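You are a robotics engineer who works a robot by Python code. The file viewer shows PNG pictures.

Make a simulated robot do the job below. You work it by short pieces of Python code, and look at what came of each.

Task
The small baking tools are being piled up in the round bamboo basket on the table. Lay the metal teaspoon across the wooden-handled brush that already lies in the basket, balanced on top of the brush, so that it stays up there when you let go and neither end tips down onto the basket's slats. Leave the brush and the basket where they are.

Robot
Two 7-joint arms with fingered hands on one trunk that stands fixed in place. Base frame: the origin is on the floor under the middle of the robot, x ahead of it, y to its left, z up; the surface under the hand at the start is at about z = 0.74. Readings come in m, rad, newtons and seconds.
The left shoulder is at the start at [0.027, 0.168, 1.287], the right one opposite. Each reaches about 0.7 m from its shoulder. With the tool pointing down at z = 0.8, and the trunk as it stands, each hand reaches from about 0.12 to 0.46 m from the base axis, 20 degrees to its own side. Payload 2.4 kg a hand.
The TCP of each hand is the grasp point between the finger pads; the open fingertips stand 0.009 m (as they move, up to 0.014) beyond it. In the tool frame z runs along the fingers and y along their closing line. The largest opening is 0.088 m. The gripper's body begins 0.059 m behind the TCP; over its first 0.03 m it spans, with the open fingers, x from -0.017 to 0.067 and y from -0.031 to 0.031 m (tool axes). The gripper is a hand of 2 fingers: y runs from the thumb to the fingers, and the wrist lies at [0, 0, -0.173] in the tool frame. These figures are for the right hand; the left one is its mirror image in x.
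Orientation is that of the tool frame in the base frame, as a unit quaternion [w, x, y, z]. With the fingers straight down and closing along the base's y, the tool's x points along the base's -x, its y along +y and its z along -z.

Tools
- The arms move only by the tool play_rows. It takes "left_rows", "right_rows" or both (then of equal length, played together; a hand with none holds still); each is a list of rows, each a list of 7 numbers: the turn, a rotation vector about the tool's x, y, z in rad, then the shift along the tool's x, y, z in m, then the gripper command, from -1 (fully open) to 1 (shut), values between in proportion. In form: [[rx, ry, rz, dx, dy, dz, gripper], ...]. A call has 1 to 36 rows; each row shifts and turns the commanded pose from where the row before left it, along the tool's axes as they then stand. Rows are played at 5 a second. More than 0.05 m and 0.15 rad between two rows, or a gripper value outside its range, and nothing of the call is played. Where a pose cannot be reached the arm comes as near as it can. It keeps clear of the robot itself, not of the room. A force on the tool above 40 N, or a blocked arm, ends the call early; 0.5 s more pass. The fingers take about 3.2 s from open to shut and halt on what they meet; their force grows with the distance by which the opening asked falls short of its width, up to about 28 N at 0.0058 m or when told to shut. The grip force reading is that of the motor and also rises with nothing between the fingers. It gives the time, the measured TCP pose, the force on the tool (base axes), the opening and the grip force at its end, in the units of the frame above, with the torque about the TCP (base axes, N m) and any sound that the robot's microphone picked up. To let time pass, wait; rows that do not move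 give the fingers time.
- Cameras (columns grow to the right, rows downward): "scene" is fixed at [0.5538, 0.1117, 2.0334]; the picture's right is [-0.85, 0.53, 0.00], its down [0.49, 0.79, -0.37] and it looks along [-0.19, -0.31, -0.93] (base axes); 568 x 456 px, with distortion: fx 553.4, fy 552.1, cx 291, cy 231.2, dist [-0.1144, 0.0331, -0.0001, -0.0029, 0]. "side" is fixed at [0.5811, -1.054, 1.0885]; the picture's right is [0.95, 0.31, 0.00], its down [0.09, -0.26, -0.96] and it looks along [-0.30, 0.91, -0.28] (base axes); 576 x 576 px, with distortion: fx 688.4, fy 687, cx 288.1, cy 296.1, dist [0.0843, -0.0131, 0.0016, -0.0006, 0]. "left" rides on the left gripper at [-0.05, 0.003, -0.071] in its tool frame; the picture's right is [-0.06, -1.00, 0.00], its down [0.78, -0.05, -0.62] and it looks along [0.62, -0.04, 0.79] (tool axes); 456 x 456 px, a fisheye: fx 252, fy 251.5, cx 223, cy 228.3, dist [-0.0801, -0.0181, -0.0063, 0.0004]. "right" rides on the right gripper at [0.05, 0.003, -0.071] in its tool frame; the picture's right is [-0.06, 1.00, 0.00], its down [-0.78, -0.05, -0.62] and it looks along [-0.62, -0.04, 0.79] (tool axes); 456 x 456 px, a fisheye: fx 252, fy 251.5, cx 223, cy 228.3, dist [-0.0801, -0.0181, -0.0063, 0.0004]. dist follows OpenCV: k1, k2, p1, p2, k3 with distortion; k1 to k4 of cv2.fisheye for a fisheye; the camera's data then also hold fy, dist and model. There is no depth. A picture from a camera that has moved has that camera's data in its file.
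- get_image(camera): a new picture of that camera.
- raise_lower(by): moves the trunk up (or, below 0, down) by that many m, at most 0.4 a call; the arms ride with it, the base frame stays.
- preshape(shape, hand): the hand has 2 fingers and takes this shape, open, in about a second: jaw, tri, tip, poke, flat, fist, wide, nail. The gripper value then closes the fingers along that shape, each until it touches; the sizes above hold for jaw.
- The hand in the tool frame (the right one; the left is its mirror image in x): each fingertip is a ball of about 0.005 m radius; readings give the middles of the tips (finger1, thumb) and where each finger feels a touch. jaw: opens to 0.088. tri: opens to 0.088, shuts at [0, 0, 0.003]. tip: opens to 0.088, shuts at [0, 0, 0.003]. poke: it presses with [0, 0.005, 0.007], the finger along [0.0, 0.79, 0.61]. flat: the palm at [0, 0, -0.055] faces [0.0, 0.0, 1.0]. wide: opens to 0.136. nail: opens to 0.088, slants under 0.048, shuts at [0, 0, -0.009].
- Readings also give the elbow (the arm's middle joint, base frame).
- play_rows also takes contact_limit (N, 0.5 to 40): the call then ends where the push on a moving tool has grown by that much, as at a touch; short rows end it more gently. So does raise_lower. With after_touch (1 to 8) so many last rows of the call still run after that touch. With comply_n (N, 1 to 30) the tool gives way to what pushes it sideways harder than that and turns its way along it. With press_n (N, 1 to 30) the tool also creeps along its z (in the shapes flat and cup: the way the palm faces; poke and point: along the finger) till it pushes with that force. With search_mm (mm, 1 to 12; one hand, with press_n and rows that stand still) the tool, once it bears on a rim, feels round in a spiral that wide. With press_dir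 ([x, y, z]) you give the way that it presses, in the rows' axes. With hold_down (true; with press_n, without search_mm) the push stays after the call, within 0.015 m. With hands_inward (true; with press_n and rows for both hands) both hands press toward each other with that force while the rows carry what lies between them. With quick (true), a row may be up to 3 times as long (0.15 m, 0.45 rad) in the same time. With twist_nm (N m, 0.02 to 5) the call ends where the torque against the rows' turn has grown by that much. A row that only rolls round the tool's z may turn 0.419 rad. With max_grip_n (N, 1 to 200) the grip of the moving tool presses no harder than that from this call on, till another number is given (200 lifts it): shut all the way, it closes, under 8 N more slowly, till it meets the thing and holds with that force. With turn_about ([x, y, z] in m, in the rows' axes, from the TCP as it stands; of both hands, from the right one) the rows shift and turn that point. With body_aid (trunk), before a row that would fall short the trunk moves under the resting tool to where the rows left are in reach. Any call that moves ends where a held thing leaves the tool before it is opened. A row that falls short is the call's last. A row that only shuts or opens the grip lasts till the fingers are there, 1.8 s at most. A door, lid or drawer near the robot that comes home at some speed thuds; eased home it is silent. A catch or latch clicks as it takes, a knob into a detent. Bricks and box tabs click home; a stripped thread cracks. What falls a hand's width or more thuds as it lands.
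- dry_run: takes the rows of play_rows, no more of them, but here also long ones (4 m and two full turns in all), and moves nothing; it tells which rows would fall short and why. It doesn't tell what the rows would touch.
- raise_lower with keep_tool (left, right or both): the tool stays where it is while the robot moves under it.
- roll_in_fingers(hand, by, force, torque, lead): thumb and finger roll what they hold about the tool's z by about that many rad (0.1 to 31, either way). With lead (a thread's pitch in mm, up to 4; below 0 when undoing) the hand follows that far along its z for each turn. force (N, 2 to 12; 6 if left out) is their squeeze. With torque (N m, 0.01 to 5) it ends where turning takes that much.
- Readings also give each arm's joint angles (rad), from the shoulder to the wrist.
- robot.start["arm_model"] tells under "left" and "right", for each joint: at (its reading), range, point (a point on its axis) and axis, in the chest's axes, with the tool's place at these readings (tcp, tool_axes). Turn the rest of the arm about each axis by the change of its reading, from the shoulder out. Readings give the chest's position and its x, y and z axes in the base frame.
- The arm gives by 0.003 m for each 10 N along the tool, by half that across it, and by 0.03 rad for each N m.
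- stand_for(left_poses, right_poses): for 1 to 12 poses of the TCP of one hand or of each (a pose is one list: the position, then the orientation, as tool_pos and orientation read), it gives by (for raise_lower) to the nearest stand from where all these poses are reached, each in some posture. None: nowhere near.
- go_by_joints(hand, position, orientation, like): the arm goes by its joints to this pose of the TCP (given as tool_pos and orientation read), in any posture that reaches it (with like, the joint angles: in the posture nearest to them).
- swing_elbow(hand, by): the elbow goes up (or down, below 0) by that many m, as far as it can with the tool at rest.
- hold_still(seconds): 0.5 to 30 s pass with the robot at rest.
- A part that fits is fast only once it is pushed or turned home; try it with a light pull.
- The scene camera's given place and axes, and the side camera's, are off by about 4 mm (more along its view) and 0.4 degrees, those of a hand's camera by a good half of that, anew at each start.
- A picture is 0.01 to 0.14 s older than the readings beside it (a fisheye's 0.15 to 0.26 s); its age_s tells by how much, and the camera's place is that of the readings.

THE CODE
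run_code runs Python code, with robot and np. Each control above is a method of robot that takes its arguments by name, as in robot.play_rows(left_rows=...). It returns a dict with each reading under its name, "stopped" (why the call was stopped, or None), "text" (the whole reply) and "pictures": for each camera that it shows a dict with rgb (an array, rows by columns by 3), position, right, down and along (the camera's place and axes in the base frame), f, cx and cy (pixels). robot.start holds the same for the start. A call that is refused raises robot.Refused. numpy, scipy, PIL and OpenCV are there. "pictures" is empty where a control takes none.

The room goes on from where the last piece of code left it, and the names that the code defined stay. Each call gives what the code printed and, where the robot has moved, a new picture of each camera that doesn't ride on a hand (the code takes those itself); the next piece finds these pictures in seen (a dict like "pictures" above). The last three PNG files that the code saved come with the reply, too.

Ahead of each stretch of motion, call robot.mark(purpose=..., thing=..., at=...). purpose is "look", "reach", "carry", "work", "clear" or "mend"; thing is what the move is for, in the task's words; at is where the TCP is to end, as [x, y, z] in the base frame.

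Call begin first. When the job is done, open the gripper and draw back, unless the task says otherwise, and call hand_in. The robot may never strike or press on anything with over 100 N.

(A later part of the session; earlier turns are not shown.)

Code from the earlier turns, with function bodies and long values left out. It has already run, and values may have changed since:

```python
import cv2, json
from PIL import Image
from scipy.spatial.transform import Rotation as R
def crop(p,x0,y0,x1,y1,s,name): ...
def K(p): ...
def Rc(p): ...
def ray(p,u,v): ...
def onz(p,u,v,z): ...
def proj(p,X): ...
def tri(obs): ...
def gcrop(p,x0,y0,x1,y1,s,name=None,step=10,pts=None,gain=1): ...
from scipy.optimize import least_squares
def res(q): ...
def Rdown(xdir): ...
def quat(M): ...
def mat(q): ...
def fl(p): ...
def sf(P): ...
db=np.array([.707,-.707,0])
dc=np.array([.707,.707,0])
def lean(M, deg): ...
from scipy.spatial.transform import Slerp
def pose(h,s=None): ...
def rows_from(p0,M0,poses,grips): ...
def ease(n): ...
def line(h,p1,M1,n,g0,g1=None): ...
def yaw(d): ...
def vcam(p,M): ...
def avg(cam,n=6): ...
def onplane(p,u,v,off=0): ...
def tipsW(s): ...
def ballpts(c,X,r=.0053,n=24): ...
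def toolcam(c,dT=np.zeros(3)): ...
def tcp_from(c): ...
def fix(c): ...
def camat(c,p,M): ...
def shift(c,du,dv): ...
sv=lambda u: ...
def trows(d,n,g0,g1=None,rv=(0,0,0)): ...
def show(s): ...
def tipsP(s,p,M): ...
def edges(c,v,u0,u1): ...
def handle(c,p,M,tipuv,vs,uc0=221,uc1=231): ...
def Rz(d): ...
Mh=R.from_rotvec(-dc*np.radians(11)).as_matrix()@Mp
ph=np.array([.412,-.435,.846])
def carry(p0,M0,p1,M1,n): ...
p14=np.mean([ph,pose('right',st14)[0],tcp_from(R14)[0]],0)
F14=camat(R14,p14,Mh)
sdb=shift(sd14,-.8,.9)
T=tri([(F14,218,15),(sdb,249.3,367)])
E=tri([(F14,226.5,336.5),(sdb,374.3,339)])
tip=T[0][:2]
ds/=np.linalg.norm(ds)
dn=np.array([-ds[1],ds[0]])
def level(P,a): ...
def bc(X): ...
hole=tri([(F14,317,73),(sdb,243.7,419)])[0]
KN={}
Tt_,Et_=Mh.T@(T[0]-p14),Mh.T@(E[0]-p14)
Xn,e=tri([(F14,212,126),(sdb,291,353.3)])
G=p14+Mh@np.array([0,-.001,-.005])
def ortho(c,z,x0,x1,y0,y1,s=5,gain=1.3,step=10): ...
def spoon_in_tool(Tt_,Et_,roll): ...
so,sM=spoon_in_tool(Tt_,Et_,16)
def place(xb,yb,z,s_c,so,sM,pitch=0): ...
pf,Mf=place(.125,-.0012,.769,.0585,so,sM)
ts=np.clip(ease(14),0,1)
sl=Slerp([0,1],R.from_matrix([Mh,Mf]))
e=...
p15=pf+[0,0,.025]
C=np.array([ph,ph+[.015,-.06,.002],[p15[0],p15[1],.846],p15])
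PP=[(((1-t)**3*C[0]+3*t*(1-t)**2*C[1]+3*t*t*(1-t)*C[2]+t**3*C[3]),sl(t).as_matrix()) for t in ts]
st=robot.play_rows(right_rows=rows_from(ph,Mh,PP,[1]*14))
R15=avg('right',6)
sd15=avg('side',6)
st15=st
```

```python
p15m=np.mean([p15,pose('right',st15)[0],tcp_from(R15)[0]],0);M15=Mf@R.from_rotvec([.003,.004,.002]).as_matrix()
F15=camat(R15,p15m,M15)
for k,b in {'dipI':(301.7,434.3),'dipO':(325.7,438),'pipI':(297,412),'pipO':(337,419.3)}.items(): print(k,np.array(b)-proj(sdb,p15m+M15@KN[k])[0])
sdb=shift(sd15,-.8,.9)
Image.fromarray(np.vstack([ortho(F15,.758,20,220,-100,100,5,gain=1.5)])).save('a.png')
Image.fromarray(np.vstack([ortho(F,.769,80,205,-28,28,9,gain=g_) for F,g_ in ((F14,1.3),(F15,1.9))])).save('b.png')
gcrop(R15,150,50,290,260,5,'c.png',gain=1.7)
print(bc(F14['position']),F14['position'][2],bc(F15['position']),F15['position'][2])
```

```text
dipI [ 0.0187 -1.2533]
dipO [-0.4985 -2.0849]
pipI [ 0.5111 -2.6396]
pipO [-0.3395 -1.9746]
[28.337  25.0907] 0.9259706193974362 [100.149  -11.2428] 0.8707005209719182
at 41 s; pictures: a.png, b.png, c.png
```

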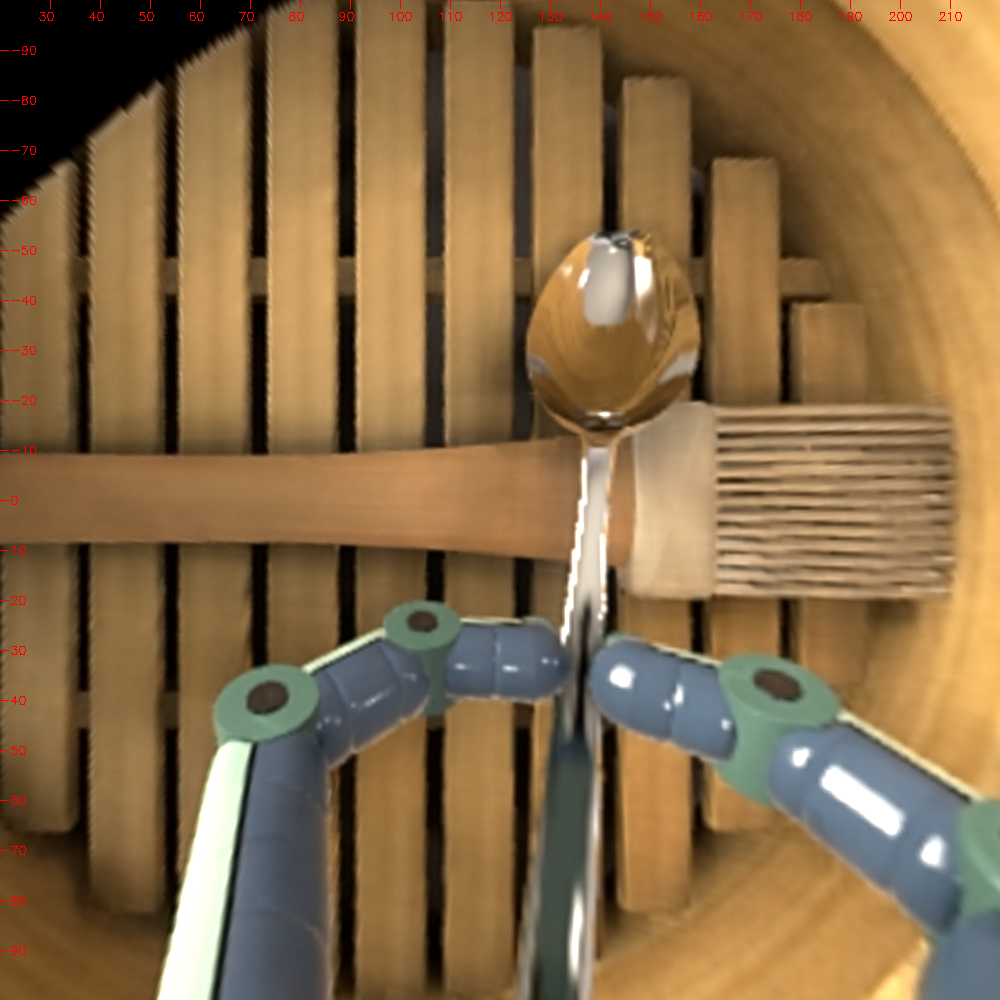

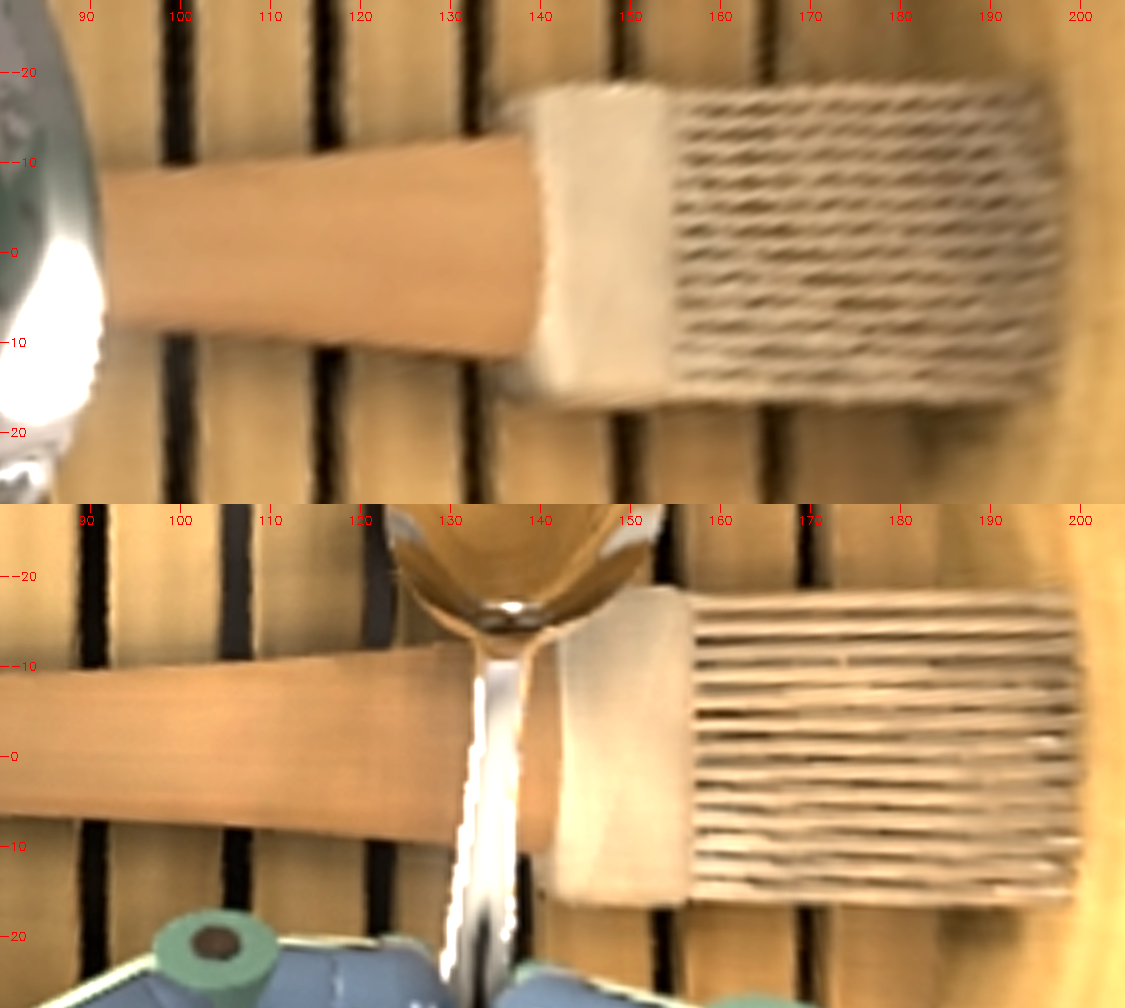

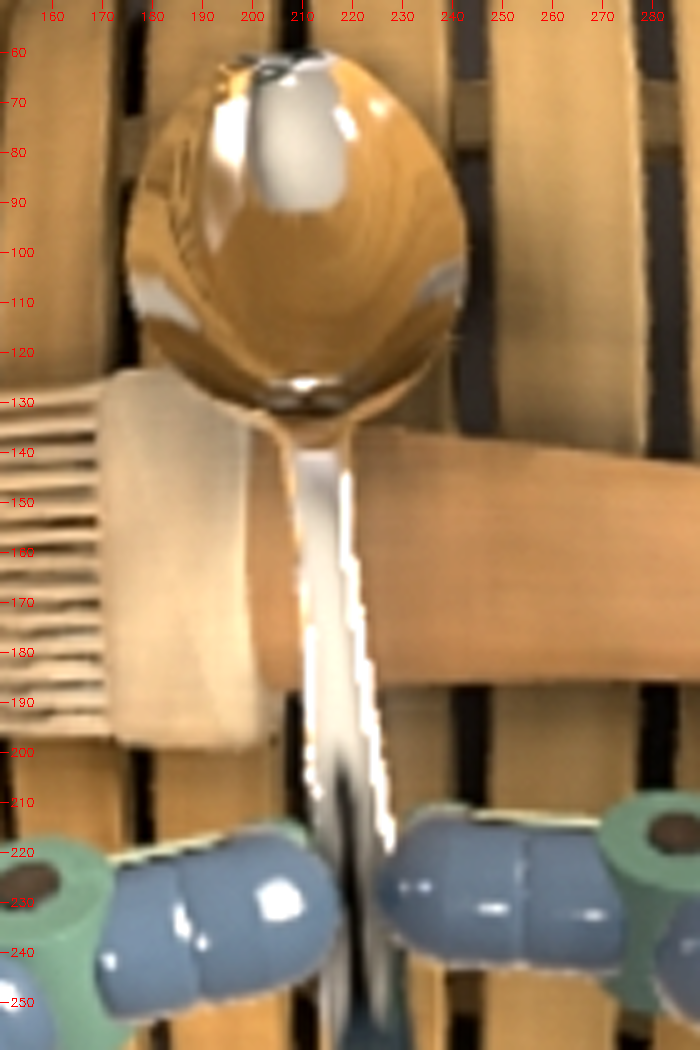

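```python
# bring this view into the basket frame of the earlier one
p15b=p15m-db*.0026+dc*.0005
F15=camat(R15,p15b,M15)
for k,b in {'dipI':(301.7,434.3),'dipO':(325.7,438),'pipI':(297,412),'pipO':(337,419.3)}.items(): print(k,np.array(b)-proj(sdb,p15b+M15@KN[k])[0])
# spoon model in its level frame (mm): s, half width, top z
ms=np.array([0,.8,3.3,8.1,15.1,22.7,30.6,37.2,41.6,44.7,46,49.6,55.6,62.6,70.5,81.8,94.8,109.7,120,128,136,139,139.8])
mw=np.array([0,3.6,7.3,10.5,13.2,14.35,13.5,11,7.8,3.9,3.1,2.5,2.1,2.15,2.5,3.1,3.7,4.15,4.35,4.45,4.3,2.5,0])
mz=np.array([0,-.1,-.4,-.8,-1.2,-1.5,-1.5,-1.3,-1,-.5,-.2,.5,1,.2,-1.4,-3.6,-6.3,-9.5,-10.8,-11.3,-11.5,-11.8,-12.1])
def outline(n=3):
    t=np.linspace(0,len(ms)-1,len(ms)*n);f=lambda a:np.interp(t,np.arange(len(ms)),a)
    return np.vstack([np.c_[f(ms),f(mw),f(mz)],np.c_[f(ms),-f(mw),f(mz)]])/1000
OL=outline(20)
def dist_poly(uv,pts):
    a=uv[:-1];d=uv[1:]-a;ok=np.linalg.norm(d,axis=1)<15;a=a[ok];d=d[ok];out=[]
    for q in pts:
        t=np.clip(((q-a)*d).sum(1)/((d*d).sum(1)+1e-12),0,1);e=q-a-t[:,None]*d;i=np.argmin((e*e).sum(1));out.append(np.linalg.norm(e[i])*np.sign(d[i,0]*e[i,1]-d[i,1]*e[i,0]))
    return np.array(out)
W0=np.column_stack([dc/np.linalg.norm(dc),-db/np.linalg.norm(db),[0,0,1]])
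def SW(q): return q[:3]/1000,W0@R.from_euler('ZYX',q[3:],degrees=True).as_matrix()
CL=np.c_[np.linspace(46,139,200),np.zeros(200),np.interp(np.linspace(46,139,200),ms,mz)-1.0]/1000
def fit(q0,outl=(),pts=(),cls=()):
    def res(q):
        o,W=SW(q);r=[]
        for c,P in outl: r+=list(dist_poly(proj(c,o+OL@W.T),np.array(P,float)))
        for c,P in cls: r+=list(dist_poly(proj(c,o+CL@W.T),np.array(P,float)))
        for c,m,uv in pts: r+=list(proj(c,o+W@np.array(m)/1000)[0]-uv)
        return r
    r=least_squares(res,q0,diff_step=None,x_scale=1);print('fit',r.x.round(2),'rms',np.sqrt(np.mean(r.fun**2)).round(2));return r.x
o0=onz(F15,208,59.7,.762)*1000
P15=[(208,59.7),(195,63.5),(185,73),(178,86),(174.7,100),(176,112),(183,122),(193,129.5),(222,62.5),(232,71),(239.5,84),(243,98),(241.5,110),(235,122),(226,130),(207.3,145),(220,145),(209,170),(222.5,170),(210.3,195),(226,195)]
q15=fit(np.r_[o0,8,-28,0],[(F15,P15)],[(sdb,(139.8,0,-12.5),(366.7,408.7))],[(sdb,[(300,459),(308,452.5),(316,447),(356,421.5)]),(F15,[(225,280),(228.5,320),(233,360)])])
o,W=SW(q15)
for s_ in (0,25,45,77,139.8): X=o+W@np.array([s_,0,np.interp(s_,ms,mz)])/1000;print(s_,bc(X),X[2].round(4),M15.T@(X-p15b))
print('touch in spoon',W.T@(p15b+M15@np.array([-.003,-.001,-.004])-o)*1000,W.T@(p15b+M15@np.array([0,-.001,-.005])-o)*1000)
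gcrop(R15,150,40,300,370,3,'a.png',gain=1.6,pts=proj(F15,o+outline(2)@W.T),step=20)
gcrop(sdb,260,395,390,500,8,'b.png',gain=1.4,pts=proj(sdb,o+outline(2)@W.T))
```

```text
dipI [0.8751 0.0659]
dipO [ 0.5147 -0.6627]
pipI [ 1.3264 -1.4349]
pipO [ 0.7389 -0.6088]
fit [ 395.52 -581.59  761.85   13.83  -24.54  -21.67] rms 0.68
0 [139.0671 -52.1359] 0.7619 [ 0.0569 -0.0042  0.0492]
25 [134.0295 -29.3619] 0.771 [ 0.0382 -0.0032  0.0327]
45 [129.3952 -12.1931] 0.7802 [ 0.0248 -0.0022  0.0178]
77 [123.0307  17.1034] 0.7916 [ 0.0005 -0.0009 -0.0031]
139.8 [111.8845  76.9351] 0.8097 [-0.0506  0.0015 -0.0407]
touch in spoon [80.0966 -0.1725 -4.526 ] [78.6754 -0.2461 -1.702 ]
at 41 s; pictures: a.png, b.png
```

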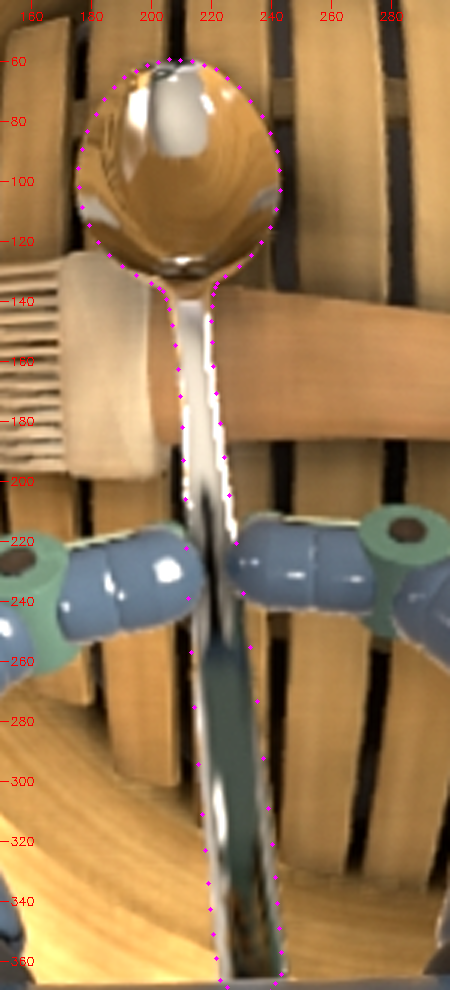

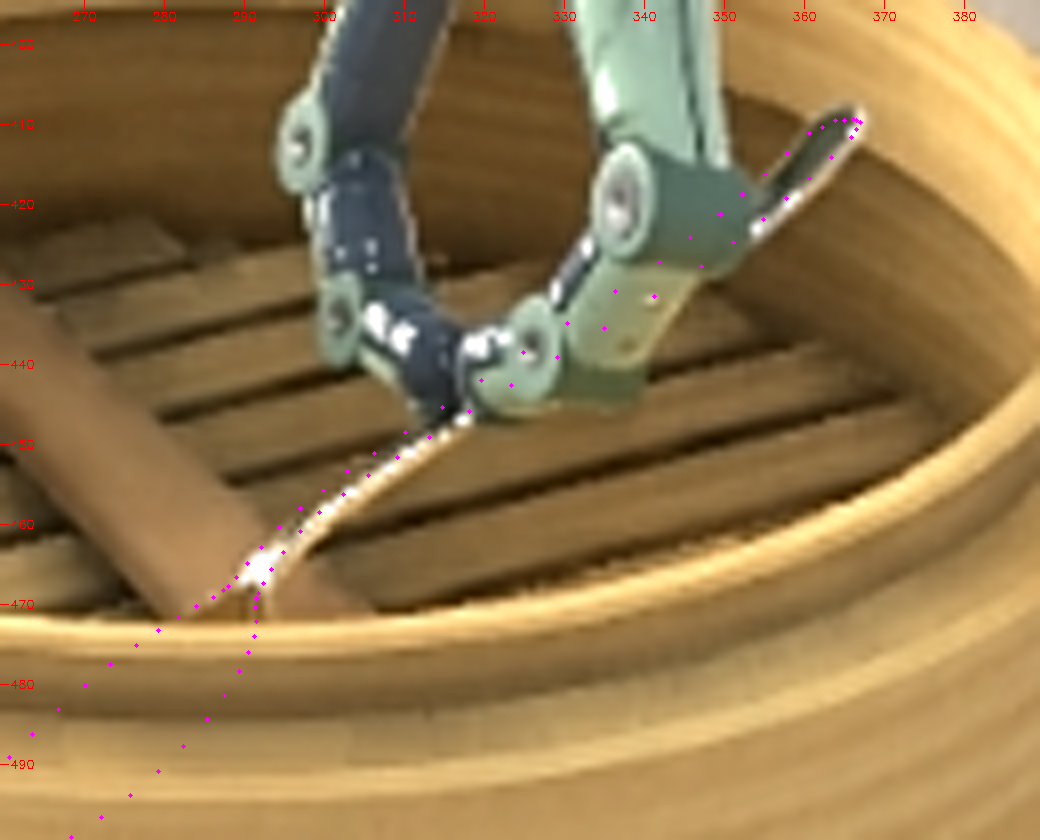

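```python
pin=np.array([-.003,-.001,-.004])
def spoon_after(p,M,ang,o,W,p0,M0):
    Wt=M0.T@W;ot=M0.T@(o-p0);Ry=R.from_rotvec([0,np.radians(ang),0]).as_matrix()
    return p+M@(pin+Ry@(ot-pin)),M@Ry@Wt
def eul(W): return R.from_matrix(W0.T@W).as_euler('ZYX',degrees=True)
for a in (0,10,20,25,28): print(a,eul(spoon_after(p15b,M15,a,o,W,p15b,M15)[1]))
print('pinch',bc(p15b+M15@pin),(p15b+M15@pin)[2])
def B(x,y,z): X=hole+db*x/1000+dc*y/1000;X[2]=z;return X
def target(x,y,z,yw,droll):
    D=Rz(yw)@R.from_rotvec(-dc*np.radians(droll)).as_matrix()
    Mt=D@M15;pb=B(x,y,z)-Mt@pin
    return pb+(p15-p15b),D@Mf
for dr in (0,-2,-4,-6):
    pt,Mt=target(145.3,19.5,.7675,4,dr)
    print(dr,pt,robot.dry_run(right_rows=rows_from(p15,Mf,[(pt+[0,0,.008],Mt),(pt,Mt),(pt+[.002,-.002,-.003],Mt)],[1]*3))['text'].split('\n')[0], eul(spoon_after(pt,Mt,25.7,o,W,p15b,M15)[1]))
```

```text
0 [ 13.8336 -24.5351 -21.6682]
10 [ 10.5431 -15.0358 -20.0947]
20 [  7.6122  -5.4704 -19.1155]
25 [  6.2204  -0.6727 -18.8135]
28 [  5.397    2.2089 -18.6882]
pinch [123.0145  20.7122] 0.7913441350054568
0 [ 0.4493 -0.5409  0.7649] every row is in reach [ 10.1428  -0.2152 -18.5914]
-2 [ 0.4493 -0.5408  0.7649] right hand would fall short: row 3 (row 3: the arm is stretched; short by 0.004 m and 0.0 rad; the last pose is in reach with the trunk moved by -0.15 m; with body_aid the robot looks for a place from which the rows are in reach) [ 10.1316  -0.429  -16.6032]
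-4 [ 0.4492 -0.5408  0.7649] right hand would fall short: row 2, 3 (row 2: the arm is stretched; short by 0.009 m and 0.0 rad; the last pose is in reach with the trunk moved by -0.05 m; with body_aid the robot looks for a place from which the rows are in reach) [ 10.1131  -0.6423 -14.6148]
-6 [ 0.4491 -0.5407  0.7649] right hand would fall short: row 1, 3 (row 1: the arm is stretched; short by 0.006 m and 0.017 rad; the last pose is in reach with the trunk moved by -0.05 m; with body_aid the robot looks for a place from which the rows are in reach) [ 10.0871  -0.8549 -12.6263]
at 41 s; pictures: scene, side
```

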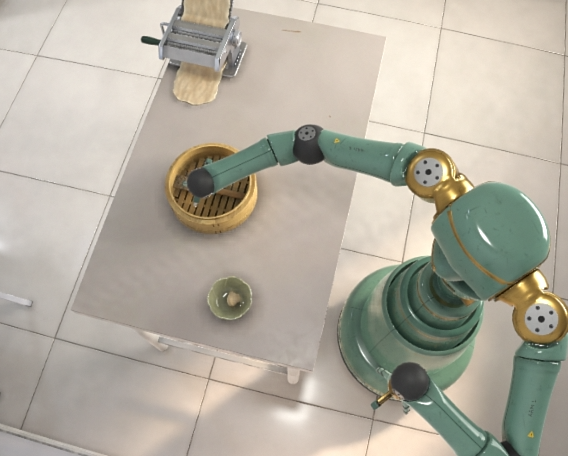

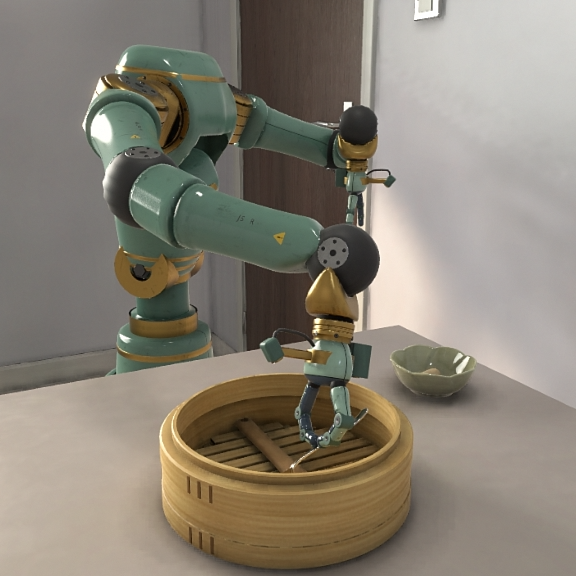

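```python
ts=np.clip(ease(10),0,1)
PP=[target(123+22*t,20.7-3.7*min(1,t*3),.79134-.0158*t,2*t,0) for t in ts]
p16,M16c=PP[-1]
robot.mark(purpose='carry',thing='metal teaspoon',at=fl(p16-[0,0,.008]))
st=robot.play_rows(right_rows=rows_from(p15,Mf,PP,[1]*10),contact_limit=4);show(st)
R16=avg('right',6);sd16=avg('side',6);st16=st
print(p16,tcp_from(R16)[0],R.from_matrix(M16c.T@tcp_from(R16)[1]).as_rotvec(),R.from_matrix(M16c.T@pose('right',st)[1]).as_rotvec())
gcrop(R16,0,0,456,456,2,'a.png',step=50)
gcrop(sd16,220,390,410,485,6,'b.png',gain=1.4)
gcrop(R16,140,10,310,270,4,'c.png',gain=1.6)
```

```text
time_s: 44.0
right_tool_pos: [0.4478, -0.5428, 0.7723]
right_orientation: [-0.087, -0.397, 0.894, -0.189]
right_contact_force: [0.2, 0.2, 0.0]
right_torque: [-0.02, 0.05, -0.03]
right_gripper_width: 0.0004
right_grip_force: 4.8
right_shape: nail
right_fingertips: [[-0.0002, 0.0048, -0.0081], [0.0005, -0.008, -0.0085]]
right_touch: [[-0.0022, 0.0019, -0.0027], [-0.0036, -0.0052, -0.0033]]
right_joint angles: [1.239, 0.878, -1.154, 0.552, 0.955, -1.236, -2.655]
right_elbow: [0.2272, -0.3613, 0.9918]
right joints allow a turn about the tool's z of: [5.76, -0.349]
trunk travel left (down, up): [-0.295, 0.555]
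chest position: [0.033, -0.0012, 1.0669]
chest axes: [[0.9926, 0.0001, -0.1214], [0.0, 1.0, 0.0008], [0.1214, -0.0008, 0.9926]]
[ 0.4472 -0.5424  0.773 ] [ 0.4469 -0.5424  0.7729] [-0.0014  0.0047  0.0005] [-0.0024  0.0054 -0.002 ]
at 44 s; pictures: scene, side, a.png, b.png, c.png
```

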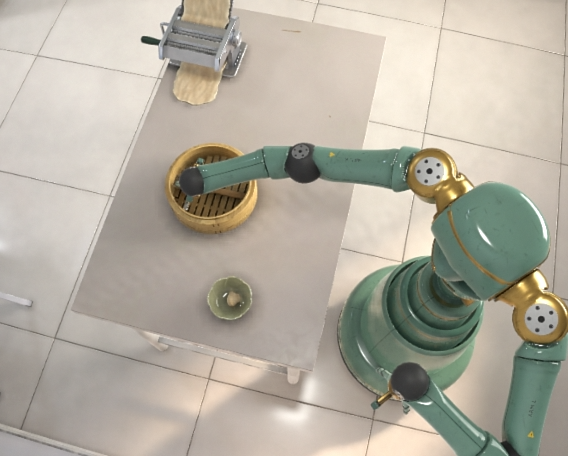

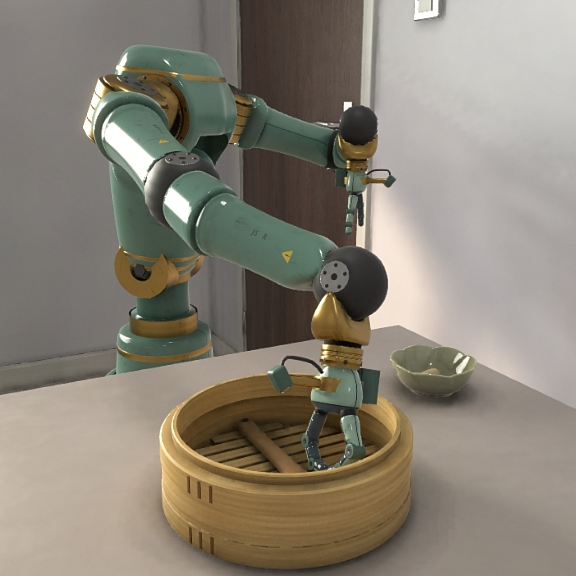

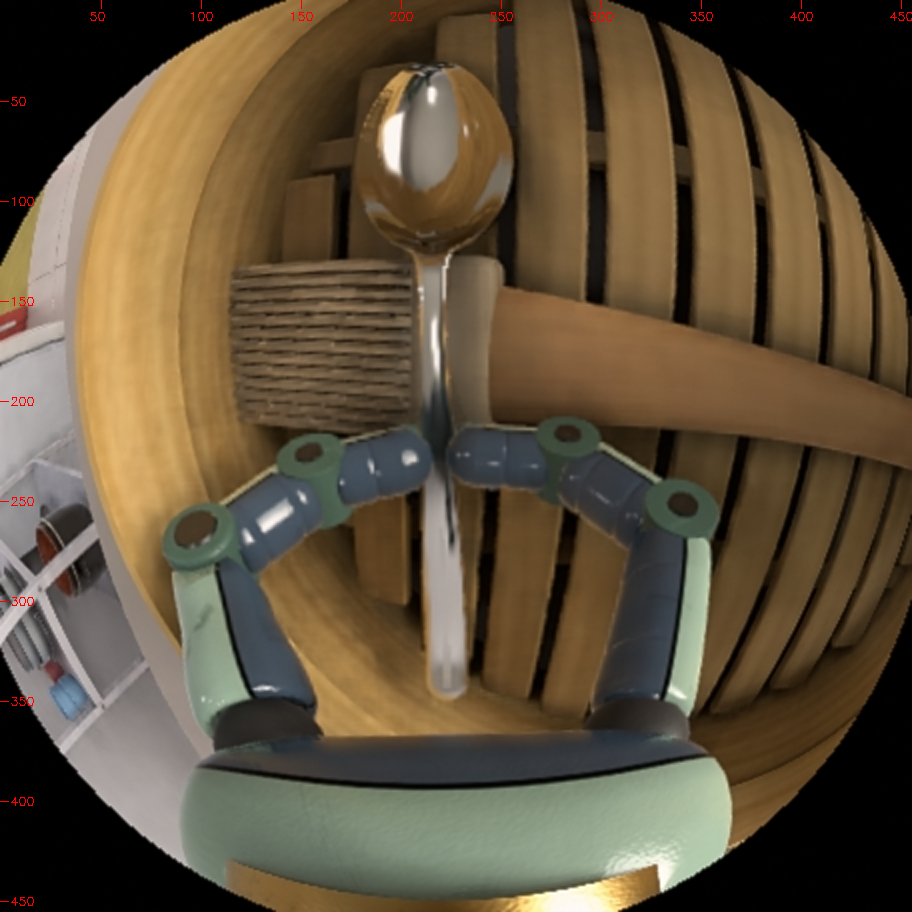

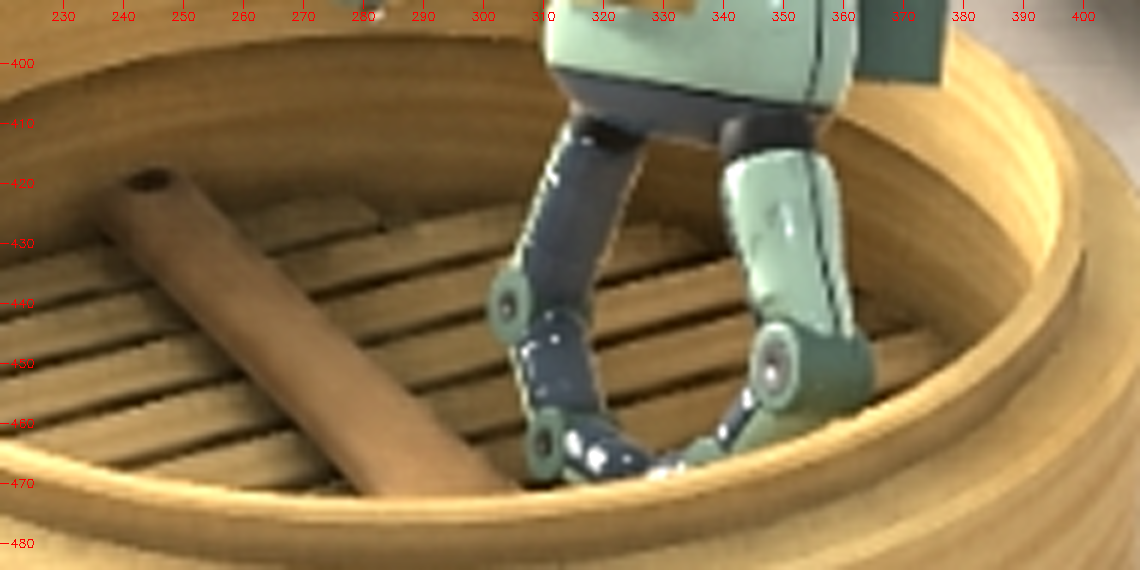

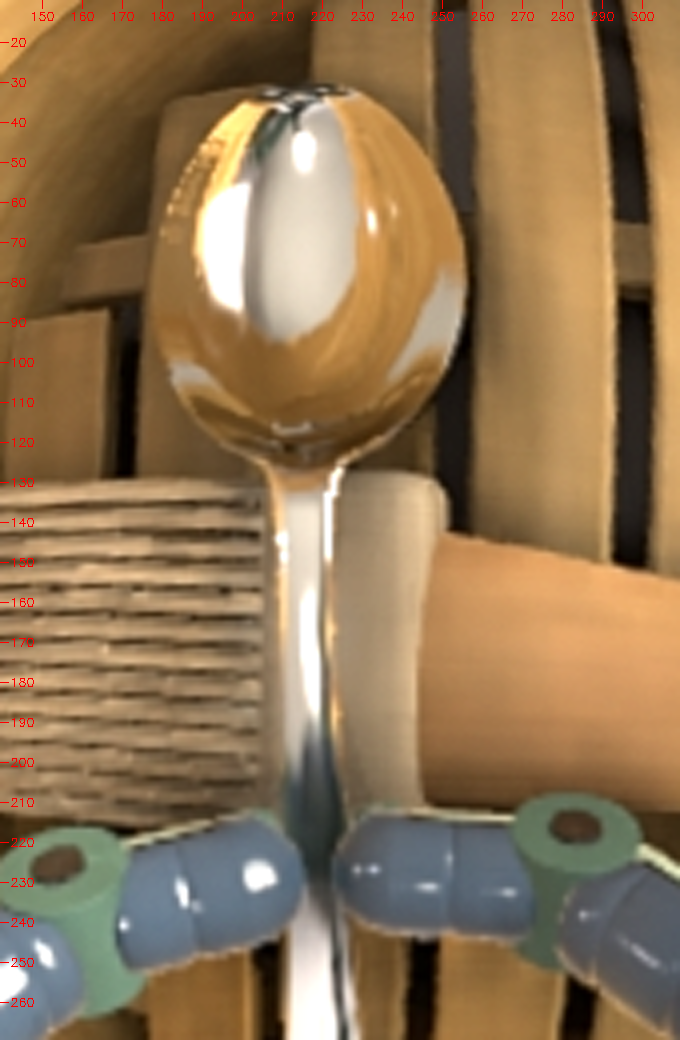

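```python
from scipy.ndimage import gaussian_filter,map_coordinates
def hp(c):
    g=np.log(c['rgb'].astype(float).mean(2)+12);return gaussian_filter(g,1.2)-gaussian_filter(g,7)
def moved(c,d):
    k=dict(c);k['position']=c['position']+d[:3]/1000;A=Rc(c)@R.from_rotvec(d[3:]/100).as_matrix().T;k['right'],k['down'],k['along']=A;return k
def slatpts(regs,z=.758):
    L=[]
    for x0,x1,y0,y1 in regs:
        A,Bq=np.meshgrid(np.arange(x0,x1,.7),np.arange(y0,y1,1.));L.append(np.c_[A.ravel(),Bq.ravel()])
    L=np.vstack(L);X=hole+L[:,:1]*db/1000+L[:,1:]*dc/1000;X[:,2]=z;return X
p16b=np.mean([p16,pose('right',st16)[0],tcp_from(R16)[0]],0)+(p15b-p15m);M16=M16c@R.from_rotvec([-.001,.004,0]).as_matrix()
F16=camat(R16,p16b,M16)
Image.fromarray(ortho(F16,.758,20,220,-100,100,5,gain=1.6)).save('a.png')
P16=[(217,30.3),(202,33.5),(190,45),(182,60),(177.7,80),(180,99),(187,112),(197,120.5),(231,33.5),(243,45),(252,60),(256,80),(253,99),(246,112),(235,120.5),(208,140),(224.5,140),(209.5,170),(223.5,170),(210,198),(225.5,198),(210.7,260),(230,260),(211,290),(232,290),(212.5,325),(233,325),(223.5,348.5),(216,346),(231,346)]
q16=fit(np.r_[B(156,-62,.768)*1000,8,-8,-15],[(F16,P16)])
o,W=SW(q16)
for s_ in (0,25,45,77,139.8): X=o+W@np.array([s_,0,np.interp(s_,ms,mz)])/1000;print(s_,bc(X),X[2].round(4),M16.T@(X-p16b))
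print('touch in spoon',W.T@(p16b+M16@np.array([-.003,-.0016,-.003])-o)*1000)
for k,b in {'dipI':(310.2,463.5),'pipI':(304,440.5),'pipO':(348,450.5)}.items(): print(k,np.array(b)-proj(sdb,p16b+M16@KN[k])[0])
gcrop(R16,150,20,300,360,3,'b.png',gain=1.6,pts=proj(F16,o+outline(2)@W.T),step=20)
Image.fromarray(np.vstack([ortho(F,.7685,80,205,-28,28,9,gain=g_) for F,g_ in ((F15,1.9),(F16,2))])).save('c.png')
```

```text
fit [ 397.24 -598.3   768.11    5.59   -9.06  -13.5 ] rms 0.61
0 [152.0949 -62.7235] 0.7681 [0.0704 0.0017 0.028 ]
25 [150.0177 -37.8937] 0.7706 [0.0475 0.0007 0.0179]
45 [147.8628 -18.4271] 0.7748 [ 0.0302 -0.0001  0.0078]
77 [145.2724  13.4101] 0.7777 [ 0.0007 -0.0012 -0.0048]
139.8 [141.2859  76.7746] 0.7785 [-0.0594 -0.0033 -0.0251]
touch in spoon [79.5229 -0.392  -5.9524]
dipI [2.2986 1.4836]
pipI [2.289  0.5874]
pipO [1.2355 1.2646]
at 44 s; pictures: a.png, b.png, c.png
```

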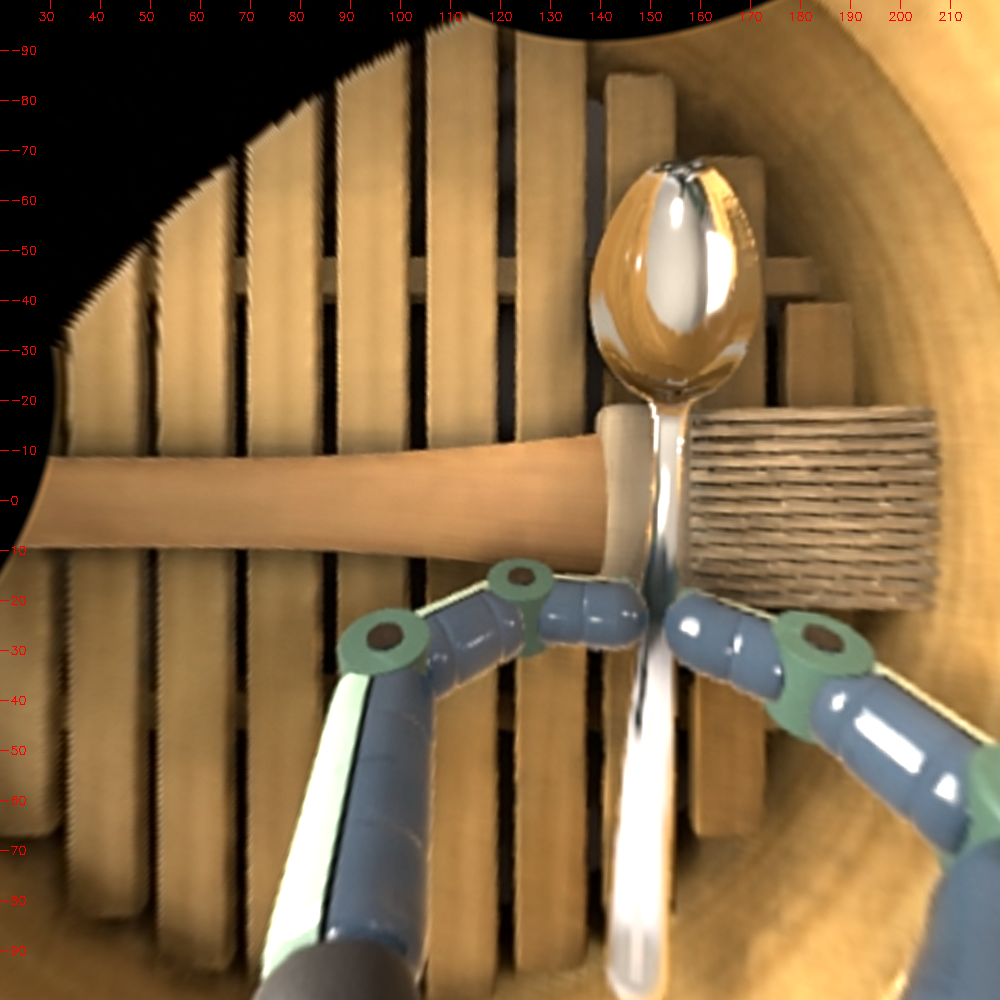

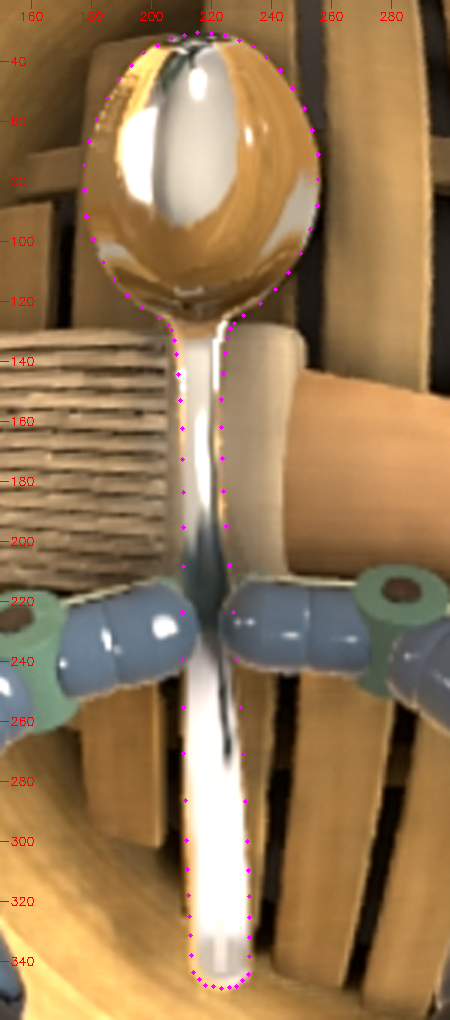

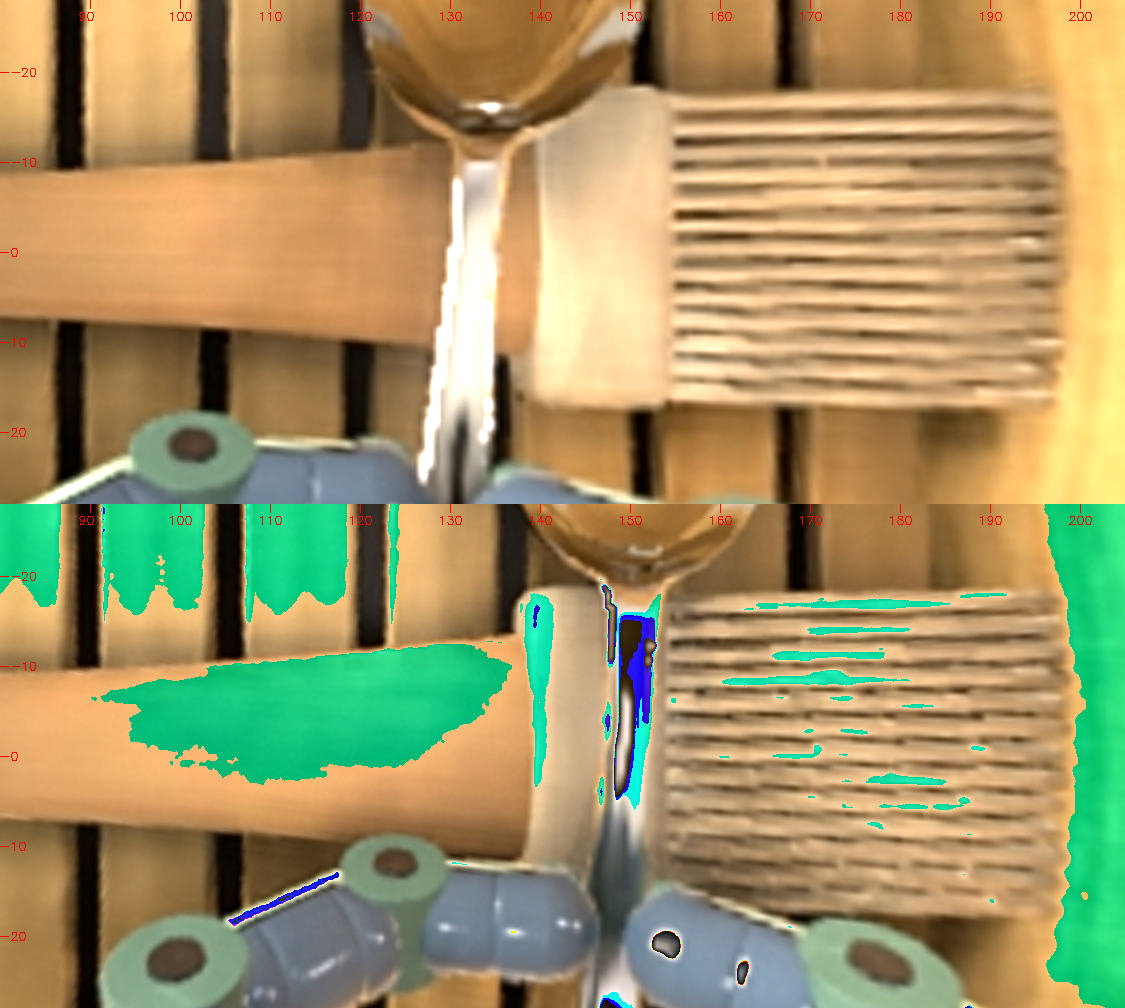

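```python
ts=np.clip(ease(6),0,1)
PP=[target(145-.5*t,17+2.8*min(1,1.5*t),.79134-.0158-.007*t,2-1.2*t,0) for t in ts]
p17,M17c=PP[-1]
st=robot.play_rows(right_rows=rows_from(p16,M16c,PP,[1]*6),contact_limit=2.5);show(st)
R17=avg('right',6);sd17=avg('side',6);st17=st
print(p17,tcp_from(R17)[0],R.from_matrix(M17c.T@tcp_from(R17)[1]).as_rotvec(),R.from_matrix(M17c.T@pose('right',st)[1]).as_rotvec())
gcrop(R17,0,0,456,456,2,'a.png',step=50)
gcrop(R17,160,5,280,155,7,'b.png',gain=1.6)
gcrop(R17,165,140,305,350,5,'c.png',gain=1.6)
```

```text
time_s: 45.5
right_tool_pos: [0.4503, -0.5417, 0.7704]
right_orientation: [-0.086, -0.391, 0.896, -0.192]
right_contact_force: [-0.4, -0.9, 1.0]
right_torque: [0.01, 0.01, 0.0]
right_gripper_width: 0.0007
right_grip_force: 5.4
right_shape: nail
right_fingertips: [[0.0002, 0.0041, -0.0079], [-0.0002, -0.01, -0.0079]]
right_touch: [[-0.0034, 0.0006, -0.0039], [-0.0021, -0.0044, -0.0032]]
right_joint angles: [1.237, 0.864, -1.154, 0.539, 0.948, -1.227, -2.639]
right_elbow: [0.229, -0.3572, 0.9878]
right joints allow a turn about the tool's z of: [5.76, -0.349]
trunk travel left (down, up): [-0.294, 0.556]
chest position: [0.033, -0.0012, 1.0669]
chest axes: [[0.9926, 0.0002, -0.1214], [-0.0001, 1.0, 0.0008], [0.1214, -0.0008, 0.9926]]
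stopped in row 5 (right hand): the force on the tool changed by as much as was asked; the commanded pose now lies on the row's line, as far along as the tool got
[ 0.4488 -0.54    0.766 ] [ 0.4486 -0.5402  0.771 ] [ 0.0067  0.0011 -0.0068] [ 0.0083  0.0022 -0.0079]
at 45 s; pictures: scene, side, a.png, b.png, c.png
```

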